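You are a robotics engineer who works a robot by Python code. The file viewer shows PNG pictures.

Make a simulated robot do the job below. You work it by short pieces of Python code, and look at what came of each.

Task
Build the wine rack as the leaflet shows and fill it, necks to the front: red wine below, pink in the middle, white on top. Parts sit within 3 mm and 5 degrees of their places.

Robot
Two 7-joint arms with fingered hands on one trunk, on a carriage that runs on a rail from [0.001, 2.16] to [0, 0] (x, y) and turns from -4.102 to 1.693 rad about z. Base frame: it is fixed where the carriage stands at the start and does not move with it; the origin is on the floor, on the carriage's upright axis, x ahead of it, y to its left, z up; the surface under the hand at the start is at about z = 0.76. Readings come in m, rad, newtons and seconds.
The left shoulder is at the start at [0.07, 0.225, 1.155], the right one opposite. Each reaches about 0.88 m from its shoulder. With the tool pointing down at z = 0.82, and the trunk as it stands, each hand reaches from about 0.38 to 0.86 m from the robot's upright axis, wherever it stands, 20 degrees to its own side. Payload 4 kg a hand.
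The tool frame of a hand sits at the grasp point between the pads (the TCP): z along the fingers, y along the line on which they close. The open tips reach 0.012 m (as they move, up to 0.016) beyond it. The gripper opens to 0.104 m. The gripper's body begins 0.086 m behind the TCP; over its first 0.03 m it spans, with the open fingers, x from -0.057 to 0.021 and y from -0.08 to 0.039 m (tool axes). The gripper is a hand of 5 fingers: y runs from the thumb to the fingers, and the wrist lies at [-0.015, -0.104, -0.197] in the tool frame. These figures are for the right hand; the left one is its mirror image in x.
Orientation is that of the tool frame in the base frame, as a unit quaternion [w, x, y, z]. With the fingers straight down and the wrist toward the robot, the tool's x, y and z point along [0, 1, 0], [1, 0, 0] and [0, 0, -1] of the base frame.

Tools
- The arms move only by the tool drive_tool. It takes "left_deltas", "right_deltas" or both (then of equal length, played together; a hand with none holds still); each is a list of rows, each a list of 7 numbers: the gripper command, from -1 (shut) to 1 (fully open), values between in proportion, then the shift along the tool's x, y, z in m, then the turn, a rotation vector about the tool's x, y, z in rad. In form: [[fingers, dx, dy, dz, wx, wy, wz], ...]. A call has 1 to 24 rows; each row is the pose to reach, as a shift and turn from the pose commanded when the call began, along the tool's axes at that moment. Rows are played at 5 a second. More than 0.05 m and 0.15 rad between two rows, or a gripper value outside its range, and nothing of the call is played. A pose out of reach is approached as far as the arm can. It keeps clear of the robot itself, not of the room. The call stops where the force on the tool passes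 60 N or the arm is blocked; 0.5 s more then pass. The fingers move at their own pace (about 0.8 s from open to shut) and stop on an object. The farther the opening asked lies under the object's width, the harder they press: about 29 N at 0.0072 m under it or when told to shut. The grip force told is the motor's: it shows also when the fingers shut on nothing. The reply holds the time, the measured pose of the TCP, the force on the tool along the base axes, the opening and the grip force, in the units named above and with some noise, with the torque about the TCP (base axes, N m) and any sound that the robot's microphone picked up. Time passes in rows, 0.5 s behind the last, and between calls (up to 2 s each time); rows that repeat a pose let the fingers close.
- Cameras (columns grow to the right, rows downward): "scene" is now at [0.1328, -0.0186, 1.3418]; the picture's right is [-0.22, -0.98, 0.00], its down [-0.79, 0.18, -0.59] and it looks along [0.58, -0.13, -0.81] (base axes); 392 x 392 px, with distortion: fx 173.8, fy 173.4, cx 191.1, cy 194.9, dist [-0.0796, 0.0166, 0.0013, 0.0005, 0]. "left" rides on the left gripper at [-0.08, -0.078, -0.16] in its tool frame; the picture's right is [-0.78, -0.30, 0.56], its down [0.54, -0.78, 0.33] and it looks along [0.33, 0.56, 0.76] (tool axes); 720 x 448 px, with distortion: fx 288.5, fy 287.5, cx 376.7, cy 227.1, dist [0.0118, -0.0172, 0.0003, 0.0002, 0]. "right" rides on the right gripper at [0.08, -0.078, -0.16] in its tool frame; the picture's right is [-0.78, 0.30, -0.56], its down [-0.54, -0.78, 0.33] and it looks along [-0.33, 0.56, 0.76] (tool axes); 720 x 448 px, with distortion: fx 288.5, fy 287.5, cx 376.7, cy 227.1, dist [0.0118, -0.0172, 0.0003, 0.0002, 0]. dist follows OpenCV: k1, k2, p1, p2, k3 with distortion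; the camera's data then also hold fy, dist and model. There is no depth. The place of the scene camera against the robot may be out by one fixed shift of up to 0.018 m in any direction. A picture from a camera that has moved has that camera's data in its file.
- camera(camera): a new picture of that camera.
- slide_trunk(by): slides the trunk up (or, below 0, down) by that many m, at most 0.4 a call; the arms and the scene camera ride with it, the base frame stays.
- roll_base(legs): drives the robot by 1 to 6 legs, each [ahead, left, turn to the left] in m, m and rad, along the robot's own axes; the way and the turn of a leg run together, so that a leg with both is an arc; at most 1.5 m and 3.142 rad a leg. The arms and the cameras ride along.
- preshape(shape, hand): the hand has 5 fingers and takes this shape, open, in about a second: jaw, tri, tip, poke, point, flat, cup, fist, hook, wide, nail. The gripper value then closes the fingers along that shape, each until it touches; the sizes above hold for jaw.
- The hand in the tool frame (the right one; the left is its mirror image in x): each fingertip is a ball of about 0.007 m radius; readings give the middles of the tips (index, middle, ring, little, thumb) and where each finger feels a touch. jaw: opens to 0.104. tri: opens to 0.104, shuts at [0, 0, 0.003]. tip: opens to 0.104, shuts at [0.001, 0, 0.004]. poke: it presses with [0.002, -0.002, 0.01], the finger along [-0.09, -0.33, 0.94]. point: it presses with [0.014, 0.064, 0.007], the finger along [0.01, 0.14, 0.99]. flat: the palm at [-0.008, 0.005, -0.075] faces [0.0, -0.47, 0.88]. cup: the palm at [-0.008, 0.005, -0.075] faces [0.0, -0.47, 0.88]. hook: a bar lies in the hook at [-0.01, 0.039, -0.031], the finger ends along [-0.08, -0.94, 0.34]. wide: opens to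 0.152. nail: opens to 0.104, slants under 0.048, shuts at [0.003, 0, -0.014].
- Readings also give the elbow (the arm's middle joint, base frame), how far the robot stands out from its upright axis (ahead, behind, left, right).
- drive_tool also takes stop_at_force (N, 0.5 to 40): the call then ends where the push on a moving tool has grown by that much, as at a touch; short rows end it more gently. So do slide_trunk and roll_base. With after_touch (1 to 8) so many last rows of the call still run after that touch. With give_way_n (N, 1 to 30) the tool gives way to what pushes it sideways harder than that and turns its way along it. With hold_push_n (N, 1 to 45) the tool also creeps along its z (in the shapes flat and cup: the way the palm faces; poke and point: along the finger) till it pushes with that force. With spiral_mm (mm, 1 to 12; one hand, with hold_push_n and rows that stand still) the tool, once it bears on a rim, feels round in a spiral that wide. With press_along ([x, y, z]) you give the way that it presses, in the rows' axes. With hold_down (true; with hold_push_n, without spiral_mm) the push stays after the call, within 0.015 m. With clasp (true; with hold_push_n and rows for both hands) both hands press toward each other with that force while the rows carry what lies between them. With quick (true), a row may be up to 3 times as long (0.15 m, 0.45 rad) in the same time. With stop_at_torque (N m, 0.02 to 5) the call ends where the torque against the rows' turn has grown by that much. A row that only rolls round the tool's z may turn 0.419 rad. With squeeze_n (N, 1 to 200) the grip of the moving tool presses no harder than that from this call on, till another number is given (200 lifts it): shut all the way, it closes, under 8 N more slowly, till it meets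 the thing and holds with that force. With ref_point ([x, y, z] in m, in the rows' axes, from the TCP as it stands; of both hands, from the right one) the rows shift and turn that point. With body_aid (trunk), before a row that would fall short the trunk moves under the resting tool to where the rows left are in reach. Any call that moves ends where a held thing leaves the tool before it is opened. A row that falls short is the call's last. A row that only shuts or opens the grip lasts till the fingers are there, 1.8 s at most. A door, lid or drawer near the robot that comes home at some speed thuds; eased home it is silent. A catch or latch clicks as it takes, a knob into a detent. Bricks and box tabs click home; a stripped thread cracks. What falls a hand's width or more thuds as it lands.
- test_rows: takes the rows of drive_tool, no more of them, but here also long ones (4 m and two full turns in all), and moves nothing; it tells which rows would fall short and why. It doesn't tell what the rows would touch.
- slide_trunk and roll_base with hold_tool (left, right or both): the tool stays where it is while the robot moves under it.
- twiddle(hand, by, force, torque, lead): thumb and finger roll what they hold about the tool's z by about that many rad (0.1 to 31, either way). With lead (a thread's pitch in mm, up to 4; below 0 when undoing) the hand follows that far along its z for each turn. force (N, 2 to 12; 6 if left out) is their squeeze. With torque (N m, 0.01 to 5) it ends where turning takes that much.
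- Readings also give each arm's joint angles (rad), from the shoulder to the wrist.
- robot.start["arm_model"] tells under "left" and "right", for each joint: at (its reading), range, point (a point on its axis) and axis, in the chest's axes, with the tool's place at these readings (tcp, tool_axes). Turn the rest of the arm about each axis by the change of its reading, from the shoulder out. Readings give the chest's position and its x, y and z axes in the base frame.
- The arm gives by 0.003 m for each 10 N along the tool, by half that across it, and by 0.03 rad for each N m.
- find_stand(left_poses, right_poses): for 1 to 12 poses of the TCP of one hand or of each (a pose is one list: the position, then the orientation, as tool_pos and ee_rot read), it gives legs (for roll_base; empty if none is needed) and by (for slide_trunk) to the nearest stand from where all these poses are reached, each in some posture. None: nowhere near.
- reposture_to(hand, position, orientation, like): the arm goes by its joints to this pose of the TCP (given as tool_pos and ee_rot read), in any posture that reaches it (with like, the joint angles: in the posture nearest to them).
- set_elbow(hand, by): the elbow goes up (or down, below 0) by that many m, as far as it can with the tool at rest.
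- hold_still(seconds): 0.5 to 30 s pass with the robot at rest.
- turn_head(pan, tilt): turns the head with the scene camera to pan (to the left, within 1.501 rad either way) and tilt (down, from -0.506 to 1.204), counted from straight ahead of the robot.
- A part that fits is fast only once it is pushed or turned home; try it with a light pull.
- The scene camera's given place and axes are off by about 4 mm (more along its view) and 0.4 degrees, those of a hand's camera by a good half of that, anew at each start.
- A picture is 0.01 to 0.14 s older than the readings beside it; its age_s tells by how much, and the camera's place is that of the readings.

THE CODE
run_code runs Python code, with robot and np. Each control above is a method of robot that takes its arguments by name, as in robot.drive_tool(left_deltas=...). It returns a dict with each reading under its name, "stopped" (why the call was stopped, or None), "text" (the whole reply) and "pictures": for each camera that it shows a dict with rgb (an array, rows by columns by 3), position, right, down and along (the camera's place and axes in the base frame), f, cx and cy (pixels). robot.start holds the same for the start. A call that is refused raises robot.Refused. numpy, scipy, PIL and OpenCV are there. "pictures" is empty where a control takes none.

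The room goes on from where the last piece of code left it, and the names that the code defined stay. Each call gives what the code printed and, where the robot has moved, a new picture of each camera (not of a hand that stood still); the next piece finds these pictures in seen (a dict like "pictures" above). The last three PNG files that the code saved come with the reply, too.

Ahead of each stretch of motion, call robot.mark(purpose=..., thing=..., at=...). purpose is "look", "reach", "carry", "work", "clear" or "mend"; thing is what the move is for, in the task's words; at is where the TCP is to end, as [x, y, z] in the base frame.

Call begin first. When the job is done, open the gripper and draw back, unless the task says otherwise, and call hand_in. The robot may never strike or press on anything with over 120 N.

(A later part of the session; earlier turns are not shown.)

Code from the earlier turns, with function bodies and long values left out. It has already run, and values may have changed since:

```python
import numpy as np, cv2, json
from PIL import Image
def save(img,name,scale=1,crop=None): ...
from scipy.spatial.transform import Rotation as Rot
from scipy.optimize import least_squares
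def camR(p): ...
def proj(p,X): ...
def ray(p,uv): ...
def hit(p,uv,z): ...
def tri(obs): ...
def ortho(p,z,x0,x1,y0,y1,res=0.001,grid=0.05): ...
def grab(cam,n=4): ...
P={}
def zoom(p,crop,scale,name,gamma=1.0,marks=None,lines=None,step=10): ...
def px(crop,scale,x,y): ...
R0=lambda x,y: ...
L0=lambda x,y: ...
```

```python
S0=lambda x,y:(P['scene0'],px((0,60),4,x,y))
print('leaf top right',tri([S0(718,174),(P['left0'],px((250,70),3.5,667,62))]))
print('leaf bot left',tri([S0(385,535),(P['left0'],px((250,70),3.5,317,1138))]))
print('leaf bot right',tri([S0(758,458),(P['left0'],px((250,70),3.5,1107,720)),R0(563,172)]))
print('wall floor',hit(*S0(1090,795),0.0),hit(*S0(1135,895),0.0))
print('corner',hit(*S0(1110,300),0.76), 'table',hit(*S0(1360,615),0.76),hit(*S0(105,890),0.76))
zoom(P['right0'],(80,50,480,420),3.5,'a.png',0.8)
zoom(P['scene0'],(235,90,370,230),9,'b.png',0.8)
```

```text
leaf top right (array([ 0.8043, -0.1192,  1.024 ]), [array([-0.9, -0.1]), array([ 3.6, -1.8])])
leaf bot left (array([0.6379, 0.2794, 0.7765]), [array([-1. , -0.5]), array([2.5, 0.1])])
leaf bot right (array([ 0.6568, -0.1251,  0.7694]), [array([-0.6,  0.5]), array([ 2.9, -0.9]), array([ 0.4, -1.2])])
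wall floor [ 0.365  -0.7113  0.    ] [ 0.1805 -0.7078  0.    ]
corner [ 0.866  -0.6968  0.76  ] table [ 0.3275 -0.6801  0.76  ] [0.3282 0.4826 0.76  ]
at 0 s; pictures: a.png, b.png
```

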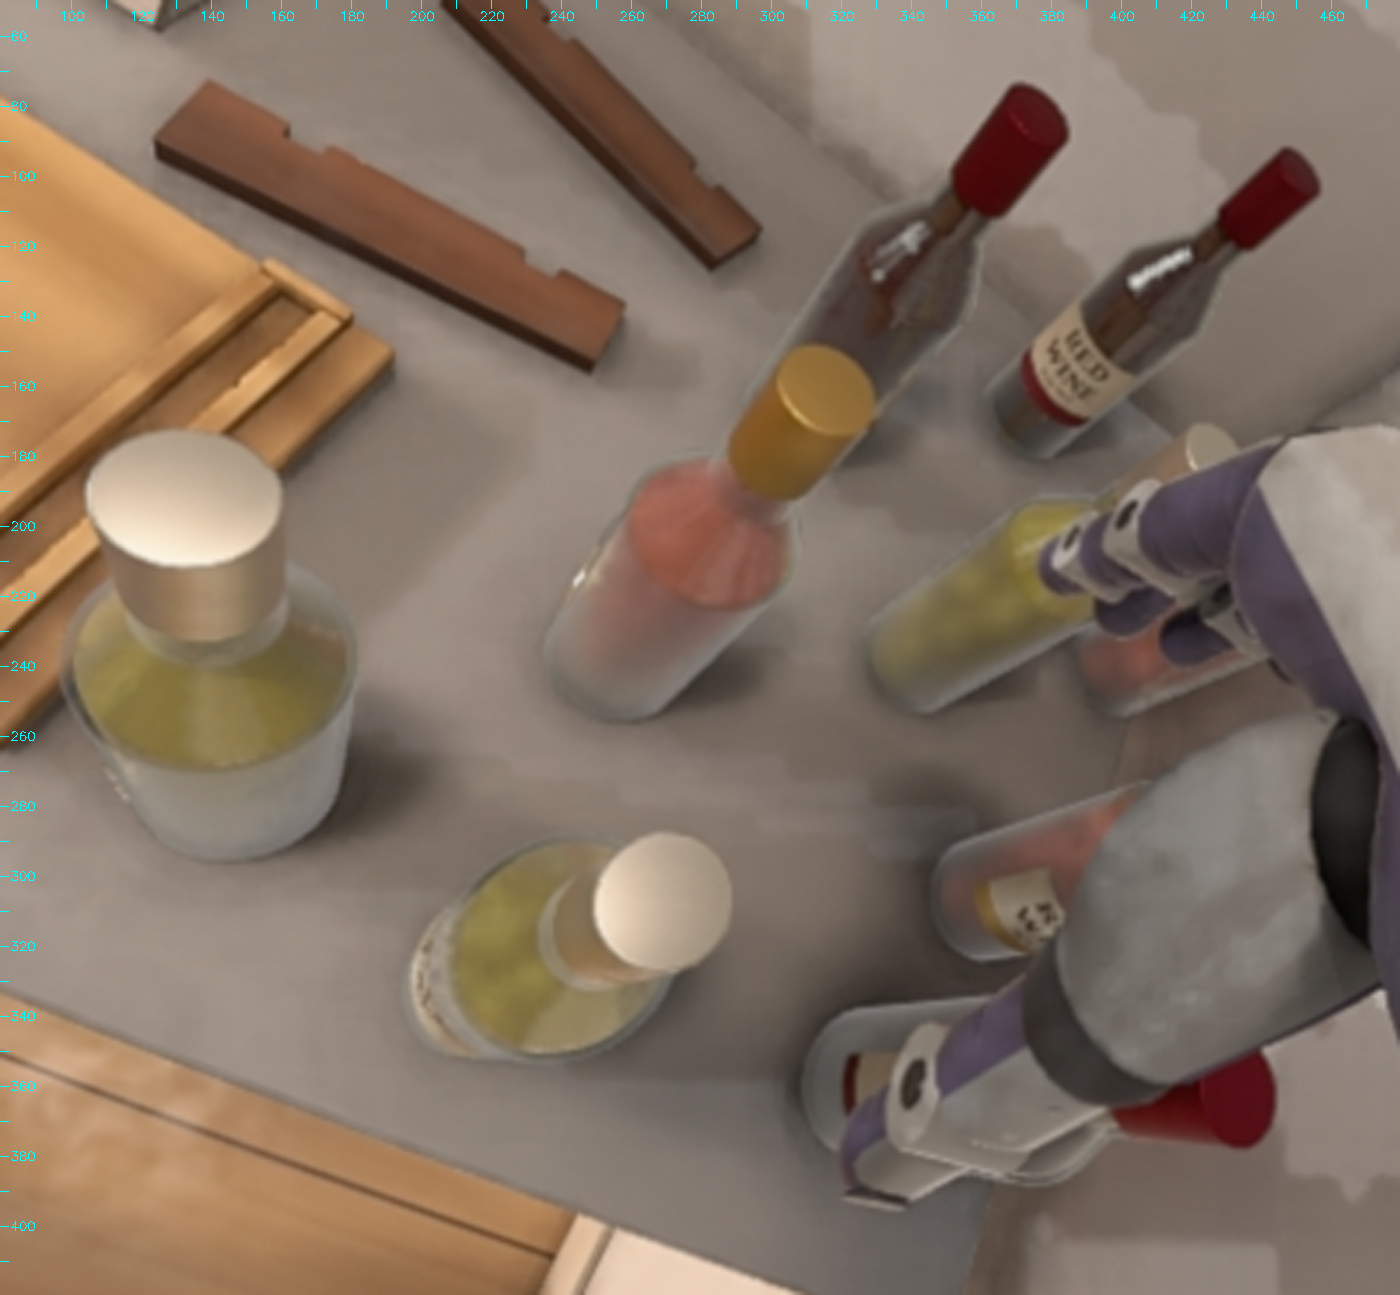

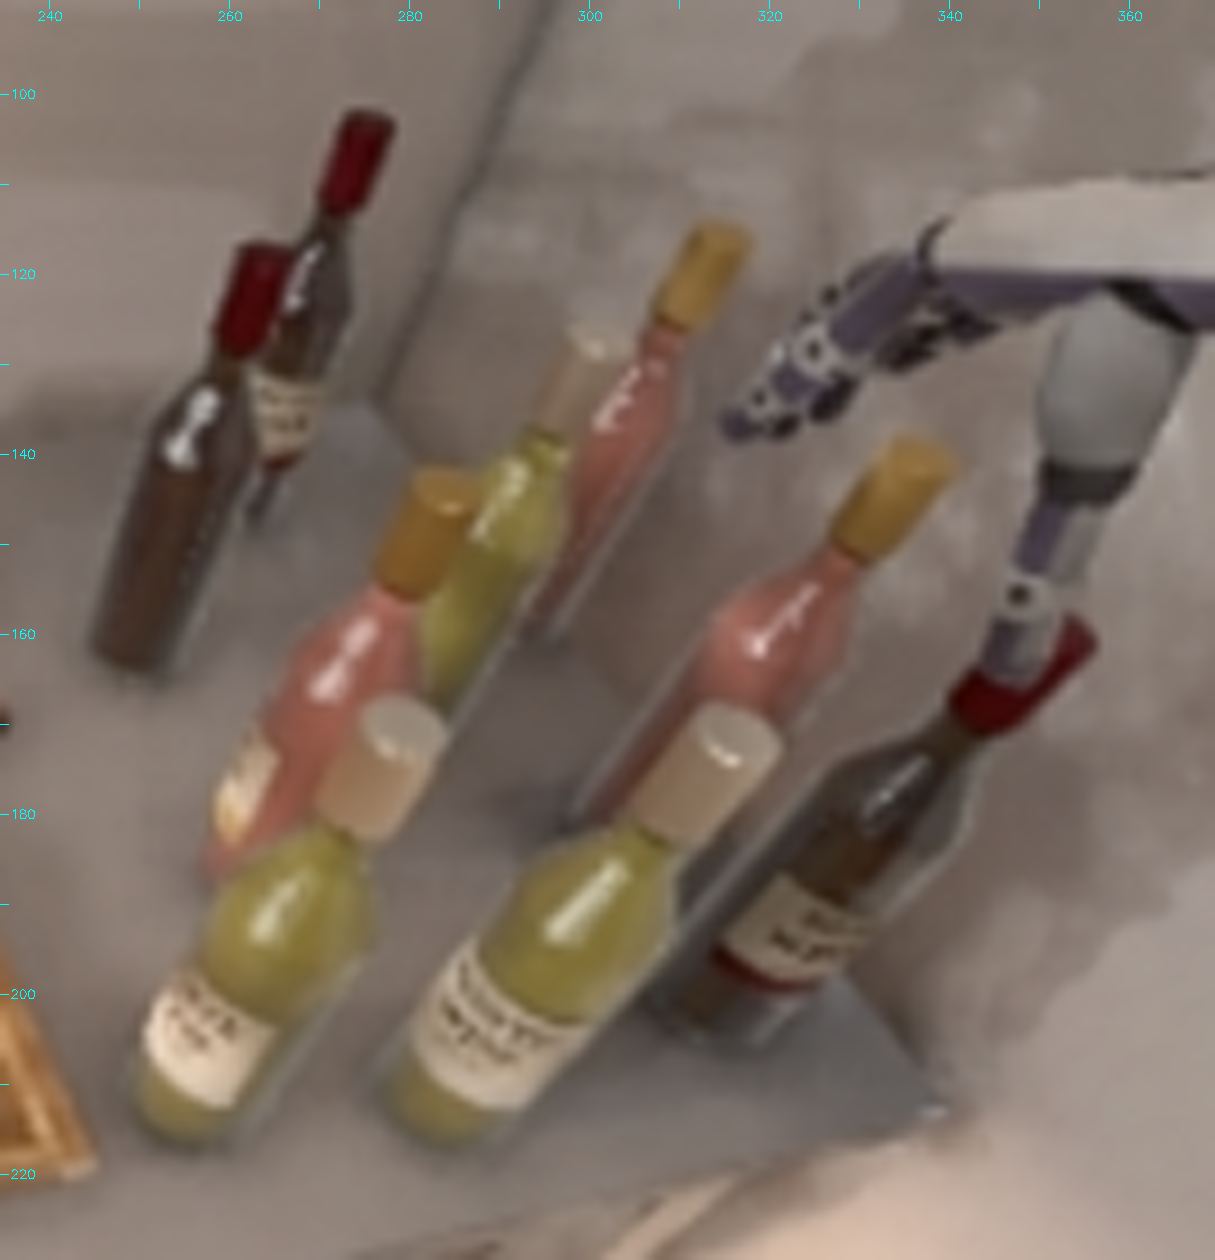

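```python
Rb=lambda x,y:(P['right0'],px((80,50),3.5,x,y))
Sb=lambda x,y:(P['scene0'],px((235,90),9,x,y))
# bottle model
def bottle_profile(R=0.03,Hb=0.14,Hs=0.175,H=0.23,rn=0.012):
    return [(0,R),(Hb,R),(Hs,rn),(H,rn)]
def circle(c,r,n=24,ax=(0,0,1)):
    ax=np.array(ax,float);ax/=np.linalg.norm(ax); a=np.cross(ax,[1,0,0] if abs(ax[0])<0.9 else [0,1,0]);a/=np.linalg.norm(a);b=np.cross(ax,a)
    t=np.linspace(0,2*np.pi,n+1); pts=np.array(c)+r*(np.outer(np.cos(t),a)+np.outer(np.sin(t),b))
    return [(pts[i],pts[i+1]) for i in range(n)]
caps=dict(w1=[Rb(184,498),Sb(403,725)],w2=[Rb(663,901),Sb(735,737)],p1=[Rb(824,390),Sb(446,489)],r1=[Rb(1037,115),Sb(264,250)],r2=[Rb(1299,172),Sb(371,119)],w3=[Rb(1212,450),Sb(603,342)],r3=[Rb(1238,1097),Sb(1072,635)])
for k,o in caps.items(): print(k,*tri(o))
# base circles
def fitcirc(pts):
    pts=np.array(pts)[:,:2]
    r=least_squares(lambda q:np.linalg.norm(pts-q[:2],axis=1)-q[2],[*pts.mean(0),0.03]); return r.x,np.abs(r.fun).max()
print('w1',fitcirc([hit(*Rb(*q),0.762) for q in[(145,828),(180,852),(225,860),(275,850),(318,820),(340,780)]]))
print('p1',fitcirc([hit(*Rb(*q),0.762) for q in[(550,640),(548,672),(570,703),(610,719),(650,714)]]))
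for z in(0.98,0.99,1.0):
    print(z,'w1cap',fitcirc([hit(*Rb(*q),z) for q in[(86,495),(120,445),(185,430),(250,448),(282,498),(250,552),(185,568),(115,545)]]),
      'p1cap',fitcirc([hit(*Rb(*q),z) for q in[(776,385),(790,355),(820,346),(860,362),(873,400),(858,428),(828,435),(790,418)]]))
```

```text
w1 [ 0.4093 -0.336   0.9976] [array([ 0.3, -1. ]), array([0.1, 0.2])]
w2 [ 0.3844 -0.4461  0.9944] [array([ 0.1, -1.2]), array([0.2, 0.2])]
p1 [ 0.5183 -0.4191  0.9948] [array([ 0., -0.]), array([0., 0.])]
r1 [ 0.6817 -0.4301  0.9958] [array([ 0.3, -0.5]), array([-0. ,  0.2])]
r2 [ 0.785  -0.5424  0.9969] [array([ 0.1, -0.1]), array([-0.,  0.])]
w3 [ 0.5938 -0.5387  0.9976] [array([-0.9,  1.3]), array([-0.1, -0.5])]
r3 [ 0.4033 -0.6061  0.994 ] [array([-0.1, -0.4]), array([0.1, 0. ])]
w1 (array([ 0.4093, -0.3348,  0.0301]), np.float64(0.00021732086936412584))
p1 (array([ 0.5171, -0.4202,  0.0285]), np.float64(0.0004502380097704886))
0.98 w1cap (array([ 0.415 , -0.331 ,  0.0148]), np.float64(0.00024738086449527415)) p1cap (array([ 0.5311, -0.4206,  0.015 ]), np.float64(0.0018163635235836778))
0.99 w1cap (array([ 0.4116, -0.3342,  0.0142]), np.float64(0.0002367545379091604)) p1cap (array([ 0.5228, -0.4199,  0.0144]), np.float64(0.0017383410238188488))
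1.0 w1cap (array([ 0.4083, -0.3375,  0.0135]), np.float64(0.00022612821134553908)) p1cap (array([ 0.5144, -0.4193,  0.0137]), np.float64(0.0016603185241128495))
at 0 s; pictures: none, as the robot has not moved
```

```python
AM=robot.start['arm_model']
def q2R(q): return Rot.from_quat([q[1],q[2],q[3],q[0]]).as_matrix()
def R2q(R):
    q=Rot.from_matrix(R).as_quat(); return [float(q[3]),float(q[0]),float(q[1]),float(q[2])]
def T_(p,R):
    T=np.eye(4);T[:3,:3]=R;T[:3,3]=p;return T
def inv(T): return T_(-T[:3,:3].T@T[:3,3],T[:3,:3].T)
def rv(v): return Rot.from_rotvec(np.array(v,float)).as_matrix()
def Rx(d): return rv([np.radians(d),0,0])
def Ry(d): return rv([0,np.radians(d),0])
def Rz(d): return rv([0,0,np.radians(d)])
def tr(x,y,z): return T_([x,y,z],np.eye(3))
def ro(R): return T_([0,0,0],R)
def ap(T,X): return np.asarray(X,float)@T[:3,:3].T+T[:3,3]
DOWN=np.array([[0,1,0],[1,0,0],[0,0,-1.]]).T
def rod(a,t):
    K=np.array([[0,-a[2],a[1]],[a[2],0,-a[0]],[-a[1],a[0],0]]); return np.eye(3)+np.sin(t)*K+(1-np.cos(t))*K@K
ARM={}
for h in('left','right'):
    m=AM[h]; ax=np.array(m['axis']); ax/=np.linalg.norm(ax,axis=1)[:,None]
    U,_,Vt=np.linalg.svd(np.array(m['tool_axes']).T)
    ARM[h]=dict(at=np.array(m['at']),rng=np.array(m['range']),pt=np.array(m['point']),ax=ax,T=T_(m['tcp'],U@Vt))
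def fk(h,q,C):
    m=ARM[h]; R=C[:3,:3].copy(); t=C[:3,3].copy(); pts=[];axs=[]
    for i in range(7):
        pts.append(R@m['pt'][i]+t); axs.append(R@m['ax'][i])
        Ri=rod(m['ax'][i],q[i]-m['at'][i]); t=t+R@(m['pt'][i]-Ri@m['pt'][i]); R=R@Ri
    return T_(t,R)@m['T'],np.array(pts),np.array(axs)
def ik(h,T,q0,C,iters=60,center=0.0,margin=0.03):
    q=np.array(q0,float); rng=ARM[h]['rng']; lo=rng[:,0]+margin; hi=rng[:,1]-margin; mid=rng.mean(1); wid=(rng[:,1]-rng[:,0])/2
    for it in range(iters):
        F,pts,axs=fk(h,q,C)
        e=np.r_[T[:3,3]-F[:3,3],0.3*Rot.from_matrix(T[:3,:3]@F[:3,:3].T).as_rotvec()]
        if np.linalg.norm(e)<2e-4 and (center==0 or it>iters*0.7): break
        J=np.vstack([np.cross(axs,F[:3,3]-pts).T,0.3*axs.T])
        act=np.ones(7)
        for k in range(3):
            Ja=J*act; Ji=Ja.T@np.linalg.inv(Ja@Ja.T+1e-4*np.eye(6)); dq=Ji@e
            if center and it<iters*0.7: dq+=act*((np.eye(7)-Ji@Ja)@(-center*((q-mid)/wid)**5))
            bad=((q<=lo+1e-6)&(dq<0))|((q>=hi-1e-6)&(dq>0))
            if not bad.any(): break
            act[bad]=0
        n=np.abs(dq).max()
        if n>0.3: dq*=0.3/n
        q=np.clip(q+dq,lo,hi)
    F,pts,axs=fk(h,q,C)
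    return q,np.linalg.norm(T[:3,3]-F[:3,3]),np.linalg.norm(Rot.from_matrix(T[:3,:3]@F[:3,:3].T).as_rotvec()),pts
def marg(h,q):
    r=ARM[h]['rng']; return np.minimum(q-r[:,0],r[:,1]-q)
ST=dict(robot.start)
def chest(st=None):
    st=st or ST; return T_(st['chest position'],np.array(st['chest axes']).T)
def cur(h): return T_(ST[h+'_tool_pos'],q2R(ST[h+'_ee_rot']))
def qcur(h): return np.array(ST[h+'_joint angles'])
for h in('left','right'):
    F,pts,axs=fk(h,qcur(h),chest()); print(F[:3,3],cur(h)[:3,3]); print(pts); print('wrist in tool',ap(inv(F),pts[5]),ap(inv(F),pts[6]),F[:3,:3].T@axs[6])
    for c in [P[h+'0']]:
        print('cam in tool',inv(cur(h))@T_(c['position'],camR(c).T))
import inspect
print(robot.test_rows(left_deltas=[[1,0.2,-0.15,0,0,0,0]]))
```

```text
[ 0.6455 -0.0088  1.062 ] [ 0.6463 -0.0095  1.0609]
[[0.0695 0.1551 1.1556]
 [0.0695 0.2251 1.1556]
 [0.1685 0.2356 1.1337]
 [0.4039 0.2443 1.0941]
 [0.4603 0.1713 1.1427]
 [0.5411 0.0061 1.2592]
 [0.5742 0.0061 1.2153]]
wrist in tool [ 0.015  -0.1044 -0.1973] [ 0.015  -0.0713 -0.1534] [ 0.     -0.6018 -0.7986]
cam in tool [[-0.7751  0.5364  0.334  -0.0802]
 [-0.297  -0.7758  0.5567 -0.0781]
 [ 0.5578  0.3323  0.7606 -0.1604]
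 [ 0.      0.      0.      1.    ]]
[ 0.4136 -0.4876  1.0538] [ 0.4132 -0.4873  1.0536]
[[ 0.0695 -0.1549  1.1556]
 [ 0.0695 -0.2249  1.1556]
 [ 0.061  -0.281   1.2404]
 [ 0.0577 -0.4219  1.4332]
 [ 0.1423 -0.4575  1.3834]
 [ 0.3092 -0.5022  1.2512]
 [ 0.3424 -0.5024  1.2073]]
wrist in tool [-0.015  -0.1045 -0.1973] [-0.0151 -0.0713 -0.1534] [0.     0.6018 0.7986]
cam in tool [[-0.7754 -0.5361 -0.3337  0.0807]
 [ 0.2975 -0.7762  0.5559 -0.0769]
 [-0.5571  0.3317  0.7613 -0.1592]
 [ 0.      0.      0.      1.    ]]
{'stopped': None, 'text': 'every row is in reach\nleft fingertips at the last pose, as now bent (base frame): [[0.554, 0.185, 1.058], [0.555, 0.202, 1.057], [0.556, 0.219, 1.061], [0.553, 0.234, 1.08], [0.437, 0.191, 1.059]]', 'every row is in reach': '', 'left fingertips at the last pose, as now bent (base frame)': [[0.554, 0.185, 1.058], [0.555, 0.202, 1.057], [0.556, 0.219, 1.061], [0.553, 0.234, 1.08], [0.437, 0.191, 1.059]], 'pictures': {}}
at 0 s; pictures: scene
```

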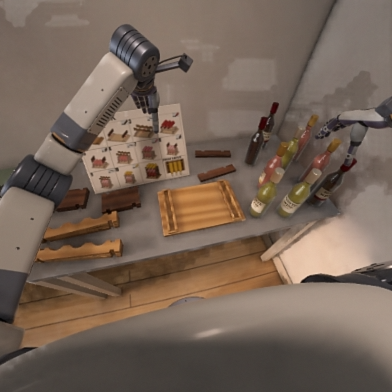

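```python
CAMT={h:inv(cur(h))@T_(P[h+'0']['position'],camR(P[h+'0']).T) for h in('left','right')}
def hand_spheres(h,op=0.104):
    # right hand, tool frame
    t=op/2+0.007; S=[]
    for x,z in((0.006,0.004),(-0.011,0.004),(-0.028,0.0),(-0.043,-0.017)):
        xb=x*1.15+0.001
        for a,r in((0,0.008),(0.25,0.009),(0.5,0.010),(0.75,0.011),(1,0.012)):
            y=t*(1-a)+0.030*a+0.022*np.sin(np.pi*a)*0.7; S.append((x*(1-a)+xb*a,y,z*(1-a)-0.085*a,r))
    for a,r in((0,0.008),(0.2,0.011),(0.4,0.013),(0.6,0.016),(0.8,0.02),(1,0.022)):
        S.append((0,-t*(1-a)-0.042*a-0.008*np.sin(np.pi*a),0.002*(1-a)-0.095*a,r))
    for x in(0.002,-0.018,-0.038):
        for y,z in((0.015,-0.095),(-0.012,-0.11),(-0.04,-0.125)): S.append((x,y,z,0.021))
    S+= [(-0.015,-0.062,-0.141,0.036),(-0.015,-0.08,-0.165,0.042),(-0.015,-0.1045,-0.197,0.05)]
    S+= [(0.085,-0.085,-0.17,0.026),(0.045,-0.08,-0.165,0.015)]
    S=np.array(S)
    if h=='left': S[:,0]*=-1
    return S
def arm_spheres(h,q,C,op=0.104):
    F,pts,axs=fk(h,q,C); S=hand_spheres(h,op); out=[np.c_[ap(F,S[:,:3]),S[:,3]]]
    a=np.linspace(0,1,8)[:,None]
    out.append(np.c_[pts[1]*(1-a)+pts[3]*a,np.full(8,0.06)])
    out.append(np.c_[pts[3]*(1-a)+pts[5]*a,np.linspace(0.06,0.05,8)])
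    return np.vstack(out)
def drawS(p,S,crop,scale,name):
    im=zoom(p,crop,scale,None)
    for s in S:
        uv=proj(p,s[:3])
        if np.isnan(uv).any(): continue
        d=s[:3]-p['position']; n=np.cross(d,p['along']+1e-3); n/=np.linalg.norm(n); m=np.cross(d,n); m/=np.linalg.norm(m)
        t=np.linspace(0,2*np.pi,20); c=proj(p,s[:3]+s[3]*(np.outer(np.cos(t),n)+np.outer(np.sin(t),m)))
        if np.isnan(c).any(): continue
        c=(c-np.array(crop[:2])+0.5)*scale
        cv2.polylines(im,[c.astype(np.int32)],False,(0,255,0),1,cv2.LINE_AA)
    Image.fromarray(im).save(name)
S=np.vstack([arm_spheres(h,qcur(h),chest()) for h in('left','right')])
drawS(P['scene0'],S,(0,0,392,330),4,'a.png')
drawS(P['right0'],arm_spheres('right',qcur('right'),chest())[:36],(200,100,720,448),2.5,'b.png')
```

```text
at 0 s; pictures: a.png, b.png
```

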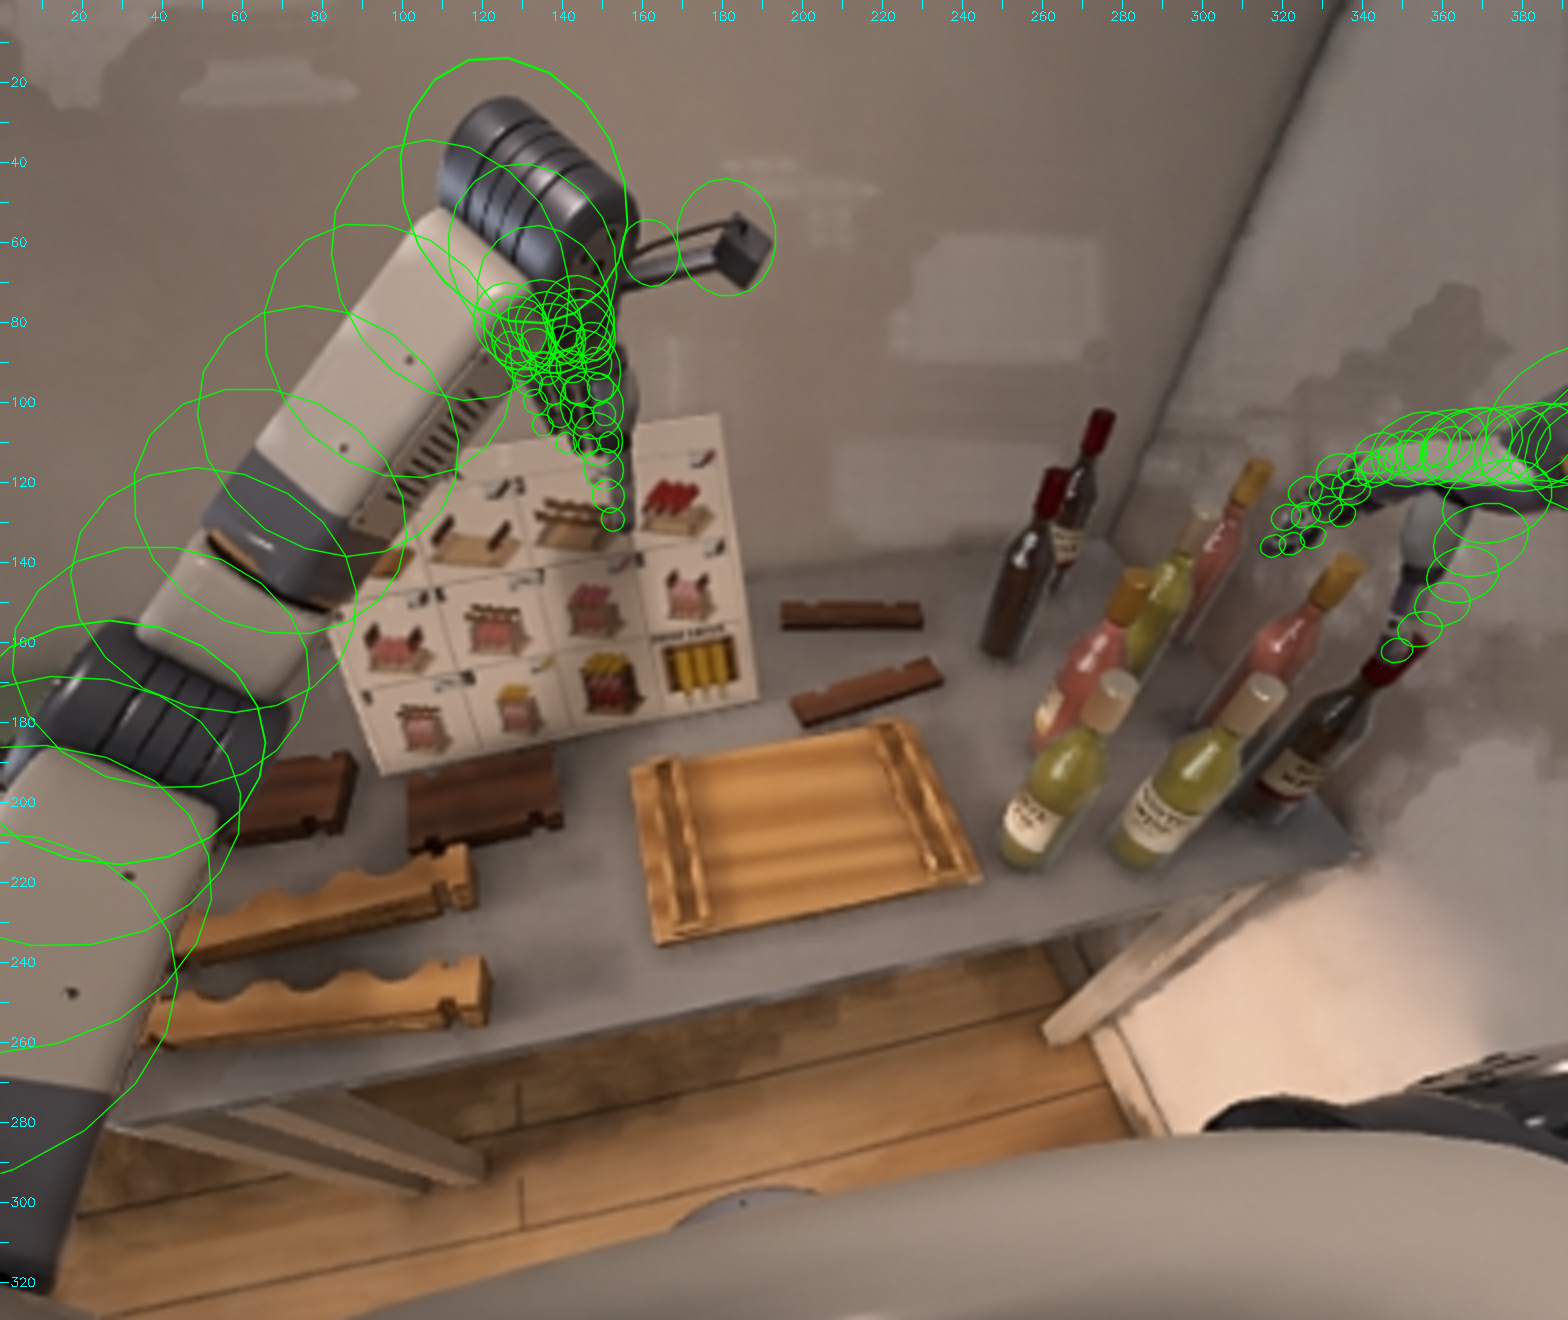

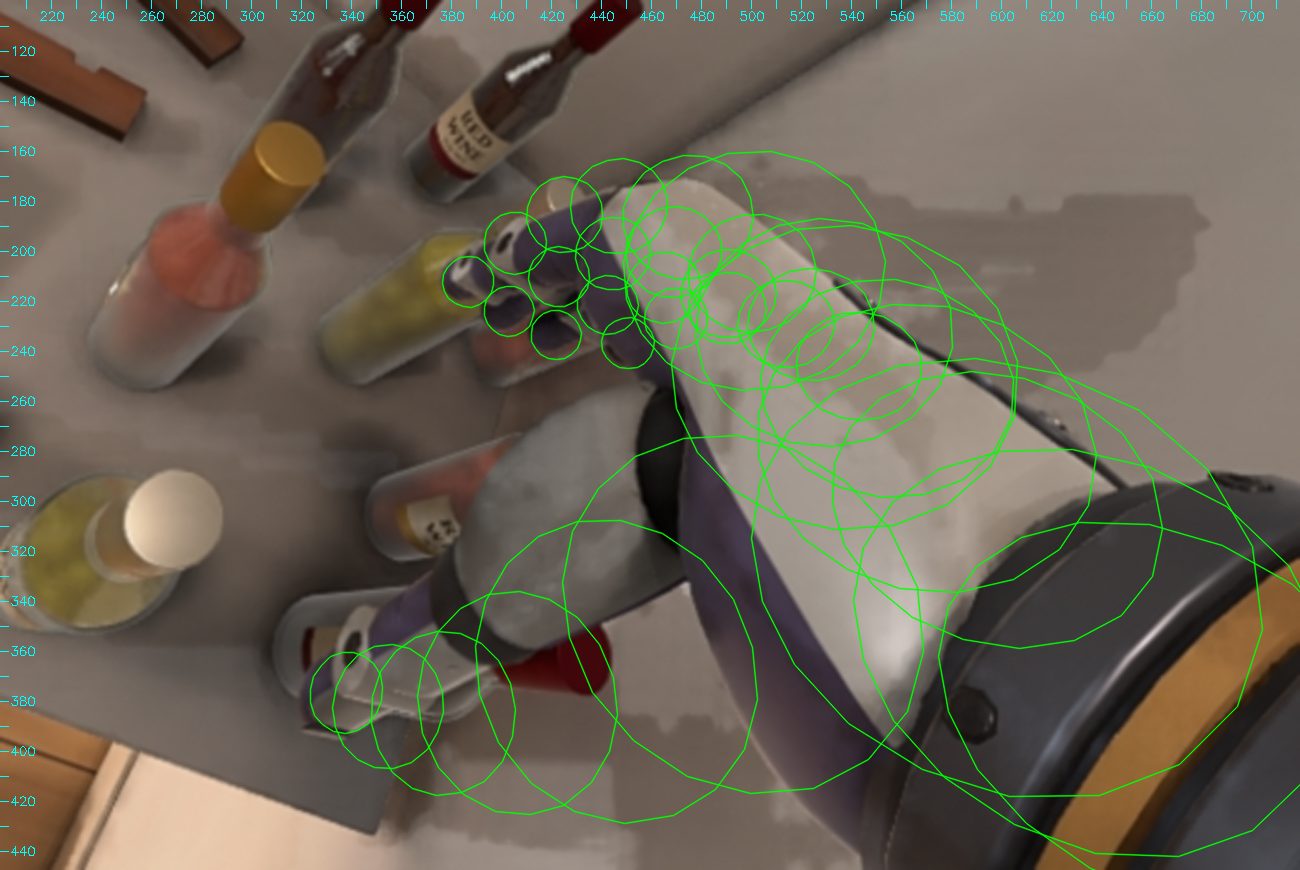

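```python
from scipy.interpolate import BSpline
from scipy.spatial.transform import Slerp
def hand_spheres(h,op=0.104):
    t=op/2+0.007; S=[]
    for x,z in((0.006,0.004),(-0.011,0.004),(-0.028,0.0),(-0.043,-0.017)):
        xb=x*1.15+0.001
        for a,r in((0,0.0075),(0.25,0.009),(0.5,0.010),(0.75,0.011),(1,0.012)):
            y=t*(1-a)+0.030*a+0.014*np.sin(np.pi*a); S.append((x*(1-a)+xb*a,y,z*(1-a)-0.08*a,r))
    for a,r in((0,0.0075),(0.2,0.010),(0.4,0.011),(0.6,0.014),(0.8,0.017),(1,0.018)):
        S.append((0,-t*(1-a)-0.018*a-0.008*np.sin(np.pi*a),0.002*(1-a)-0.085*a,r))
    for x in(0.002,-0.018,-0.038):
        for y,z in((0.015,-0.09),(-0.012,-0.105),(-0.035,-0.12)): S.append((x,y,z,0.02))
    S+= [(-0.015,-0.058,-0.136,0.034),(-0.015,-0.078,-0.162,0.04),(-0.015,-0.1045,-0.197,0.048)]
    S+= [(0.083,-0.082,-0.167,0.023),(0.045,-0.08,-0.165,0.014)]
    S=np.array(S)
    if h=='left': S[:,0]*=-1
    return S
NH=len(hand_spheres('right'))
BOT=dict(w1=[0.4093,-0.335],w2=[0.384,-0.446],p1=[0.517,-0.4195],r1=[0.682,-0.430],r2=[0.785,-0.5424],w3=[0.594,-0.539],r3=[0.403,-0.606],
         p2=list(hit(*Sb(920,458),0.996)[:2]),p3=list(hit(*Sb(720,236),0.996)[:2]))
print(BOT)
def bottle_spheres(T):
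    zs=np.r_[np.linspace(0.02,0.145,8),0.165,0.18,0.195,0.21,0.225]; rs=np.r_[np.full(8,0.031),0.025,0.018,0.015,0.015,0.015]
    return np.c_[ap(T,np.c_[0*zs,0*zs,zs]),rs]
def sdbox(X,T,half):
    d=np.abs(ap(inv(T),X))-half; return np.linalg.norm(np.maximum(d,0),axis=1)+np.minimum(d.max(1),0)
def sdbottle(X,T):
    Y=ap(inv(T),X); r=np.hypot(Y[:,0],Y[:,1]); z=Y[:,2]
    prof=np.array([(0,0),(0.03,0),(0.03,0.148),(0.0145,0.185),(0.0145,0.236),(0,0.236)]); Q=np.c_[r,z]; d=np.full(len(X),9.)
    for a,b in zip(prof[:-1],prof[1:]):
        t=np.clip((Q-a)@(b-a)/((b-a)@(b-a)),0,1); d=np.minimum(d,np.linalg.norm(Q-a-t[:,None]*(b-a),axis=1))
    ins=(z>0)&(z<0.236)&(r<np.interp(z,[0,0.148,0.185,0.236],[0.03,0.03,0.0145,0.0145]))
    return np.where(ins,-d,d)
OBS={}
OBS['table']=('box',tr(0.597,-0.05,0.735),np.array([0.273,0.64,0.025]))
OBS['wallx']=('box',tr(1.37,0,1),np.array([0.5,3,2]))
OBS['wally']=('box',tr(0,-1.185,1),np.array([3,0.5,2]))
OBS['base']=('box',tr(0.484,-0.122,0.771),np.array([0.1,0.155,0.011]))
OBS['leaf']=('box',T_([0.728,0.088,0.89],Rz(1.5)@Ry(29)),np.array([0.004,0.212,0.15]))
OBS['leafback']=('box',T_([0.83,0.088,0.89],np.eye(3)),np.array([0.03,0.212,0.13]))
for k,v in BOT.items(): OBS[k]=('bottle',tr(v[0],v[1],0.76))
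def clearance(S,skip=()):
    out={}
    for k,o in OBS.items():
        if k in skip: continue
        d=(sdbox(S[:,:3],o[1],o[2]) if o[0]=='box' else sdbottle(S[:,:3],o[1]))-S[:,3]
        i=int(d.argmin()); out[k]=(float(d[i]),i)
    return out
def sname(i):
    return 'finger%d.%d'%(i//5,i%5) if i<20 else 'thumb.%d'%(i-20) if i<26 else 'palm' if i<35 else 'wrist' if i<38 else 'cam' if i<40 else 'upper' if i<48 else 'fore' if i<56 else 'held'
CMD={'left':T_([0.646,-0.0092,1.0612],DOWN),'right':T_([0.4136,-0.4874,1.0538],DOWN)}
GR={'left':1.0,'right':1.0}
HELD={'left':None,'right':None}   # spheres in tool frame
def g(op): return float(np.clip(op/0.052-1,-1,1))
def interp(A,B,s):
    return T_(A[:3,3]*(1-s)+B[:3,3]*s,A[:3,:3]@rv(s*Rot.from_matrix(A[:3,:3].T@B[:3,:3]).as_rotvec()))
def dist(A,B): return np.linalg.norm(A[:3,3]-B[:3,3]),np.linalg.norm(Rot.from_matrix(A[:3,:3].T@B[:3,:3]).as_rotvec())
def dense(W,blend=0.04):
    # poses with rounded corners; returns poses and way-point index of each
    W=list(W); n=len(W); L=[max(dist(W[i],W[i+1])[0],dist(W[i],W[i+1])[1]/3,1e-6) for i in range(n-1)]
    bl=blend if hasattr(blend,'__len__') else [blend]*n
    f=[(0,0)]+[(min(0.5,bl[i]/L[i-1]),min(0.5,bl[i]/L[i])) for i in range(1,n-1)]+[(0,0)]
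    out=[];idx=[]
    for i in range(n-1):
        for s in np.linspace(f[i][1],1-f[i+1][0],25): out.append(interp(W[i],W[i+1],s)); idx.append(i+s)
        if i<n-2:
            A=interp(W[i],W[i+1],1-f[i+1][0]);B=interp(W[i+1],W[i+2],f[i+1][1])
            for s in np.linspace(0,1,14)[1:-1]:
                out.append(interp(interp(A,W[i+1],s),interp(W[i+1],B,s),s)); idx.append(i+1-f[i+1][0]+s*(f[i+1][0]+f[i+1][1]))
    return out,np.array(idx)
def timing(n,ramp=2.5):
    k=np.arange(n)+0.5; v=np.minimum(1,np.minimum(k,n-k)/ramp+0.12); return np.cumsum(v)/v.sum(),v.sum()
def plan(ways,grips={},v=0.042,w=0.13,blend=0.04,n=None,start=None):
    D={};need=1
    for h,W in ways.items():
        W=[(start or CMD)[h]]+(list(W) if isinstance(W,(list,tuple)) else [W]); ps,idx=dense(W,blend)
        c=np.r_[0,np.cumsum([max(dist(a,b)[0]/v,dist(a,b)[1]/w,1e-7) for a,b in zip(ps[:-1],ps[1:])])]
        D[h]=(ps,idx,c,len(W)); need=max(need,c[-1])
    m=1
    while timing(m)[1]<need*0.999 and need>1.0001: m+=1
    n=max(n or 0,m); s,_=timing(n); out={}
    for h,(ps,idx,c,nw) in D.items():
        gs=grips.get(h,GR[h]); gs=[GR[h]]+(list(gs) if hasattr(gs,'__len__') else [gs]*(nw-1))
        rows=[]
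        for t in s*c[-1]:
            j=min(np.searchsorted(c,t,'right')-1,len(ps)-2); a=min(1,(t-c[j])/(c[j+1]-c[j]))
            rows.append((interp(ps[j],ps[j+1],a),float(np.interp(idx[j]+a*(idx[j+1]-idx[j]),np.arange(nw),gs))))
        out[h]=rows
    return out
def check(pl,skip=(),q0=None,C=None,show=0.035,quiet=False):
    C=chest() if C is None else C; q={h:(q0 or {}).get(h,qcur(h)) for h in('left','right')}; worst={}; n=len(next(iter(pl.values()))); info={h:[9,0,0] for h in pl}; self_=(9,)
    for i in range(n):
        SS={}
        for h in('left','right'):
            if h in pl:
                T,gr=pl[h][i]; q[h],ep,er,pts=ik(h,T,q[h],C,iters=12,center=0.02); info[h]=[min(info[h][0],marg(h,q[h]).min()),max(info[h][1],ep),max(info[h][2],er)]
            else: T,gr=CMD[h],GR[h]
            S=arm_spheres(h,q[h],C,max((gr+1)*0.052,0.012)); SS[h]=S
            if h in pl:
                if HELD[h] is not None: S=np.vstack([S,np.c_[ap(T,HELD[h][:,:3]),HELD[h][:,3]]])
                for k,(d,j) in clearance(S,skip).items():
                    if d<worst.get((h,k),(9,))[0]: worst[(h,k)]=(d,sname(j),i)
        d=np.linalg.norm(SS['left'][:,None,:3]-SS['right'][None,:,:3],axis=2)-SS['left'][:,None,3]-SS['right'][None,:,3]
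        a,b=np.unravel_index(d.argmin(),d.shape)
        if d.min()<self_[0]: self_=(round(float(d.min()),3),sname(a),sname(b),i)
    if not quiet:
        print('rows',n,'self',self_)
        for h in pl: print(' ',h,'margin %.2f err %.4f %.3f'%tuple(info[h]),'q',q[h].round(2),'elbow',fk(h,q[h],C)[1][3].round(2))
        print('  near:',[(k[0][0],k[1],round(v[0],3),v[1],v[2]) for k,v in sorted(worst.items(),key=lambda kv:kv[1][0]) if v[0]<show])
    return q
def torows(A,rows):
    out=[]
    for T,gr in rows:
        D=inv(A)@T; out.append([float(gr)]+[float(x) for x in D[:3,3]]+[float(x) for x in Rot.from_matrix(D[:3,:3]).as_rotvec()])
    return out
def test(pl):
    n=len(next(iter(pl.values()))); ii=np.unique(np.linspace(0,n-1,min(n,24)).round().astype(int))
    r=robot.test_rows(**{h+'_deltas':torows(CMD[h],[pl[h][i] for i in ii]) for h in pl}); t=[l for l in r['text'].split('\n') if 'fingertips' not in l]; print('  test:',' | '.join(t)); return 'every row is in reach' in r['text']
LOG=[]
def upd(r):
    global LAST
    LAST=r; LOG.append({k:v for k,v in r.items() if k!='pictures'})
    for k,v in r.items():
        if k not in('pictures',): ST[k]=v
def report(hs=('left','right')):
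    for h in hs:
        D=cur(h)[:3,3]-CMD[h][:3,3]; e=Rot.from_matrix(cur(h)[:3,:3]@CMD[h][:3,:3].T).as_rotvec()
        print(h,'pos',np.array(ST[h+'_tool_pos']),'off mm',(D*1e3).round(1),'deg',np.degrees(e).round(1),'F',ST[h+'_ft_force'],'M',ST[h+'_wrist_torque'],'open',ST[h+'_opening'],'grip',ST[h+'_grip_force'],'q',qcur(h).round(2),'elbow',np.round(ST[h+'_elbow'],2))
    extra=[l for l in LAST['text'].split('\n') if not any(l.startswith(p) for p in('left_tool','left_ee','left_ft_force:','left_wrist','left_open','left_grip','left_shape','left_fingertips','left_joint','left_elbow','right_tool','right_ee','right_ft_force:','right_wrist','right_open','right_grip','right_shape','right_fingertips','right_joint','right_elbow','stands','chest axes','head','trunk','robot x'))]
    print('  ',' | '.join(extra))
def play(pl,rep=True,**kw):
    n=len(next(iter(pl.values()))); k=int(np.ceil(n/24)); 
    for part in np.array_split(np.arange(n),k):
        r=robot.drive_tool(**{h+'_deltas':torows(CMD[h],[pl[h][i] for i in part]) for h in pl},**kw); upd(r)
        for h in pl:
            CMD[h],GR[h]=pl[h][part[-1]]
            dp,dr=dist(CMD[h],cur(h))
            if r['stopped'] or dp>0.008 or dr>0.06:
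                print('!!',h,'stopped:',r['stopped'],'short by',round(dp,4),round(dr,3)); CMD[h]=cur(h); report(tuple(pl)); return False
    if rep: report(tuple(pl))
    return True
def mark(purpose,thing,T): robot.mark(purpose=purpose,thing=thing,at=[round(float(x),4) for x in (T[:3,3] if np.ndim(T)==2 else T)])
def camat(h,T):
    p=dict(P[h+'0']); Cc=T@CAMT[h]; p.update(position=Cc[:3,3],right=Cc[:3,0],down=Cc[:3,1],along=Cc[:3,2]); return p
LEAF=np.array([[0.658,-0.1226,0.762],[0.645,0.30,0.762],[0.79,0.305,1.02],[0.804,-0.119,1.02]])
for pos,yaw,pit in[((0.52,0.22,0.98),-45,0),((0.55,0.25,0.97),-45,0),((0.55,0.25,0.97),-30,0),((0.55,0.2,1.0),-45,0),((0.52,0.15,1.0),-60,0),((0.52,0.12,1.0),-45,0),((0.52,0.12,1.0),-90,0),((0.55,0.27,0.98),-20,-20),((0.55,0.27,0.98),-30,-20)]:
    T=T_(pos,Rz(yaw)@Ry(pit)@DOWN); p=camat('left',T); print(pos,yaw,pit,p['position'].round(2),proj(p,LEAF).round().tolist())
```

```text
{'w1': [0.4093, -0.335], 'w2': [0.384, -0.446], 'p1': [0.517, -0.4195], 'r1': [0.682, -0.43], 'r2': [0.785, -0.5424], 'w3': [0.594, -0.539], 'r3': [0.403, -0.606], 'p2': [np.float64(0.5001731010309659), np.float64(-0.6212355604358242)], 'p3': [np.float64(0.6605518278689594), np.float64(-0.650073417844505)]}
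(0.52, 0.22, 0.98) -45 0 [0.41 0.22 1.14] [[456.0, 93.0], [379.0, 337.0], [149.0, 277.0], [290.0, -20.0]]
(0.55, 0.25, 0.97) -45 0 [0.44 0.25 1.13] [[476.0, 71.0], [399.0, 324.0], [158.0, 256.0], [306.0, -54.0]]
(0.55, 0.25, 0.97) -30 0 [0.44 0.22 1.13] [[547.0, 50.0], [400.0, 303.0], [184.0, 199.0], [382.0, -127.0]]
(0.55, 0.2, 1.0) -45 0 [0.44 0.2  1.16] [[473.0, 108.0], [398.0, 359.0], [169.0, 306.0], [308.0, -3.0]]
(0.52, 0.15, 1.0) -60 0 [0.41 0.18 1.16] [[409.0, 157.0], [388.0, 420.0], [125.0, 424.0], [237.0, 90.0]]
(0.52, 0.12, 1.0) -45 0 [0.41 0.12 1.16] [[443.0, 150.0], [364.0, 404.0], [129.0, 367.0], [273.0, 51.0]]
(0.52, 0.12, 1.0) -90 0 [0.44 0.2  1.16] [[355.0, 227.0], [462.0, 518.0], [nan, nan], [164.0, 224.0]]
(0.55, 0.27, 0.98) -20 -20 [0.4  0.24 1.1 ] [[660.0, 106.0], [441.0, 335.0], [278.0, 183.0], [502.0, -54.0]]
(0.55, 0.27, 0.98) -30 -20 [0.4  0.26 1.1 ] [[598.0, 116.0], [435.0, 347.0], [256.0, 209.0], [448.0, -12.0]]
at 0 s; pictures: none, as the robot has not moved
```

```python
MASK={}
m=np.zeros((448,720),np.uint8); cv2.fillPoly(m,[np.array([(0,325),(100,300),(240,205),(280,177),(320,182),(372,205),(380,222),(335,245),(330,270),(372,318),(415,345),(436,375),(432,398),(385,392),(340,368),(285,345),(265,400),(235,430),(225,448),(0,448)])],1); MASK['left']=m
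m=np.zeros((448,720),np.uint8); cv2.fillPoly(m,[np.array([(720,290),(640,292),(490,180),(455,170),(410,185),(375,208),(395,235),(425,242),(440,255),(400,280),(372,325),(335,345),(316,380),(325,397),(345,396),(400,366),(475,332),(490,390),(530,430),(545,448),(720,448)])],1); MASK['right']=m
DT={h:cv2.distanceTransform(np.pad(1-MASK[h],1),cv2.DIST_L2,5)[1:-1,1:-1] for h in MASK}
a,b=np.meshgrid(np.linspace(0.02,0.98,9),np.linspace(0.02,0.92,7)); a=a.ravel()[:,None];b=b.ravel()[:,None]
LP=(LEAF[0]*(1-a)+LEAF[1]*a)*(1-b)+(LEAF[3]*(1-a)+LEAF[2]*a)*b
def vis(h,T,X):
    uv=proj(camat(h,T),X); ok=~np.isnan(uv).any(1); uv=np.nan_to_num(uv,nan=-1); ok&=(uv[:,0]>0)&(uv[:,0]<719)&(uv[:,1]>0)&(uv[:,1]<447)
    d=np.zeros(len(X)); d[ok]=DT[h][uv[ok,1].astype(int),uv[ok,0].astype(int)]; return d,uv
rng=np.random.default_rng(0); res=[]
for i in range(30000):
    x=rng.uniform([0.42,0.1,0.92,-50,-30,-25],[0.62,0.45,1.15,20,20,25]); T=T_(x[:3],Rz(x[3])@Ry(x[4])@Rx(x[5])@DOWN)
    d,uv=vis('left',T,LP)
    if d.min()>3: res.append((cv2.contourArea(cv2.convexHull(uv.astype(np.float32)))*(1-0.3*dist(T,CMD['left'])[1]),x))
res.sort(key=lambda r:-r[0])
for r in res[:8]: print(round(r[0]),r[1].round(2))
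def best_q(h,T,C,n=25,seed=0):
    rg=np.random.default_rng(seed); out=[]
    for i in range(n):
        q,ep,er,pts=ik(h,T,rg.uniform(*ARM[h]['rng'].T),C,iters=80,center=0.1)
        if ep<1e-3 and er<0.01 and all(np.abs(q-o[0]).max()>0.5 for o in out): out.append((q,marg(h,q).min(),pts[3]))
    return sorted(out,key=lambda o:-o[1])
for h,T in[('right',T_([0.64,-0.25,0.775],DOWN)),('right',T_([0.52,-0.12,1.0],Ry(-70)@DOWN)),('left',T_([0.52,-0.06,1.0],Ry(20)@DOWN)),('left',T_([0.484,-0.241,0.8],Rz(-90)@DOWN)),('left',T_([0.41,0.3,0.8],DOWN))]:
    print(h,T[:3,3])
    for o in best_q(h,T,chest())[:5]: print('   ',o[0].round(2),round(o[1],2),o[2].round(2))
```

```text
53796 [  0.62   0.26   1.04 -27.7  -27.93   1.07]
53651 [  0.61   0.25   1.07 -34.87 -20.54  14.94]
52894 [  0.55   0.32   0.94   1.14 -24.5  -24.5 ]
52541 [  0.6    0.22   1.08 -20.17 -21.21   3.64]
51956 [  0.59   0.2    1.11 -11.62 -15.27   3.5 ]
51696 [  0.54   0.3    1.03   3.72 -14.04 -18.43]
51368 [  0.61   0.22   1.12 -35.51 -23.34  16.98]
50963 [  0.48   0.27   1.01  17.59  -7.85 -23.43]
right [ 0.64  -0.25   0.775]
    [ 0.9   0.77 -1.13  1.54  0.66 -1.02  0.82] 0.98 [ 0.28 -0.45  1.  ]
    [ 1.29  0.82 -1.71  1.54  0.77 -0.83  1.09] 0.86 [ 0.31 -0.46  1.08]
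    [ 0.46  0.19 -0.09  1.54  0.18 -1.33  0.09] 0.59 [ 0.23 -0.29  0.86]
    [ 1.38  0.8  -1.84  1.54 -2.35  0.78 -1.98] 0.52 [ 0.31 -0.46  1.1 ]
    [ 0.96  0.79 -1.22  1.54 -2.46  0.99 -2.27] 0.4 [ 0.28 -0.45  1.02]
right [ 0.52 -0.12  1.  ]
    [ 0.71  0.78 -1.38  2.29 -1.02 -1.42  1.56] 0.22 [ 0.24 -0.45  0.96]
    [ 0.02  0.39 -0.6   2.29  2.01  0.77 -1.96] 0.22 [ 0.09 -0.34  0.84]
    [-0.26 -0.33 -0.17  2.29  0.16 -0.2  -0.52] 0.07 [ 0.01 -0.11  0.84]
    [-0.27 -0.37 -0.15  2.29 -2.81  0.21  2.43] 0.03 [ 0.01 -0.1   0.85]
left [ 0.52 -0.06  1.  ]
    [ 1.79  0.17 -1.65  1.53 -1.65  1.48 -1.77] 0.53 [0.4  0.26 1.23]
    [ 1.74  0.17 -1.58  1.53  1.44 -1.53  1.36] 0.48 [0.4  0.26 1.21]
left [ 0.484 -0.241  0.8  ]
    [ 1.33 -0.15 -1.75  1.1   1.68 -0.73 -0.42] 0.26 [0.39 0.16 1.07]
    [ 0.95 -0.19 -1.15  1.1   1.08 -1.13 -0.52] 0.21 [0.34 0.14 0.97]
left [0.41 0.3  0.8 ]
    [-0.11  1.17 -0.33  2.33 -2.67  1.13 -2.21] 0.18 [0.07 0.53 1.01]
    [ 1.22  1.4  -1.83  2.33  0.4  -0.94  1.37] 0.18 [0.14 0.56 1.12]
    [ 0.18  1.33 -0.7   2.33  0.45 -1.04  1.13] 0.18 [0.1  0.55 1.07]
    [-0.2   0.41  0.15  2.33  0.38 -1.48  0.18] 0.18 [0.03 0.36 0.85]
    [-1.    2.1   0.19  2.33  0.18 -0.8   1.97] 0.16 [0.23 0.52 1.23]
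at 0 s; pictures: none, as the robot has not moved
```

```python
T=T_([0.545,0.30,1.02],Rz(0)@Ry(-16)@Rx(-18)@DOWN)
print(vis('left',T,LP)[0].min())
pl=plan({'left':T}); check(pl)
if test(pl):
    mark('look','leaflet',T); play(pl)
    P['left1']=grab('left',8); P['scene1']=grab('scene',8)
    p=P['left1']; print(proj(p,LEAF))
    zoom(p,(280,0,720,400),3.4,'a.png')
```

```text
2.799999952316284
rows 10 self (0.33, 'upper', 'upper', 0)
  left margin 0.24 err 0.0000 0.000 q [ 0.58  1.3  -0.41  2.12  1.1  -0.94  0.8 ] elbow [0.14 0.55 1.08]
  near: []
  test: every row is in reach
left pos [0.5457 0.2992 1.0203] off mm [ 0.7 -0.8  0.3] deg [0.4 0.1 0.3] F [-0.1, -0.3, -0.1] M [-0.04, 0.01, 0.01] open 0.1034 grip 0.1 q [ 0.61  1.31 -0.44  2.12  1.1  -0.94  0.81] elbow [0.14 0.55 1.09]
   t: 2.5 | left joints allow a turn about the tool's z of: [3.491, -2.269] | chest position: [0.0009, 0.0001, 1.1546]
[[696.374  205.5973]
 [427.4699 326.0265]
 [337.5343 142.4547]
 [639.8493  -5.2954]]
at 3 s; pictures: scene, left, a.png
```

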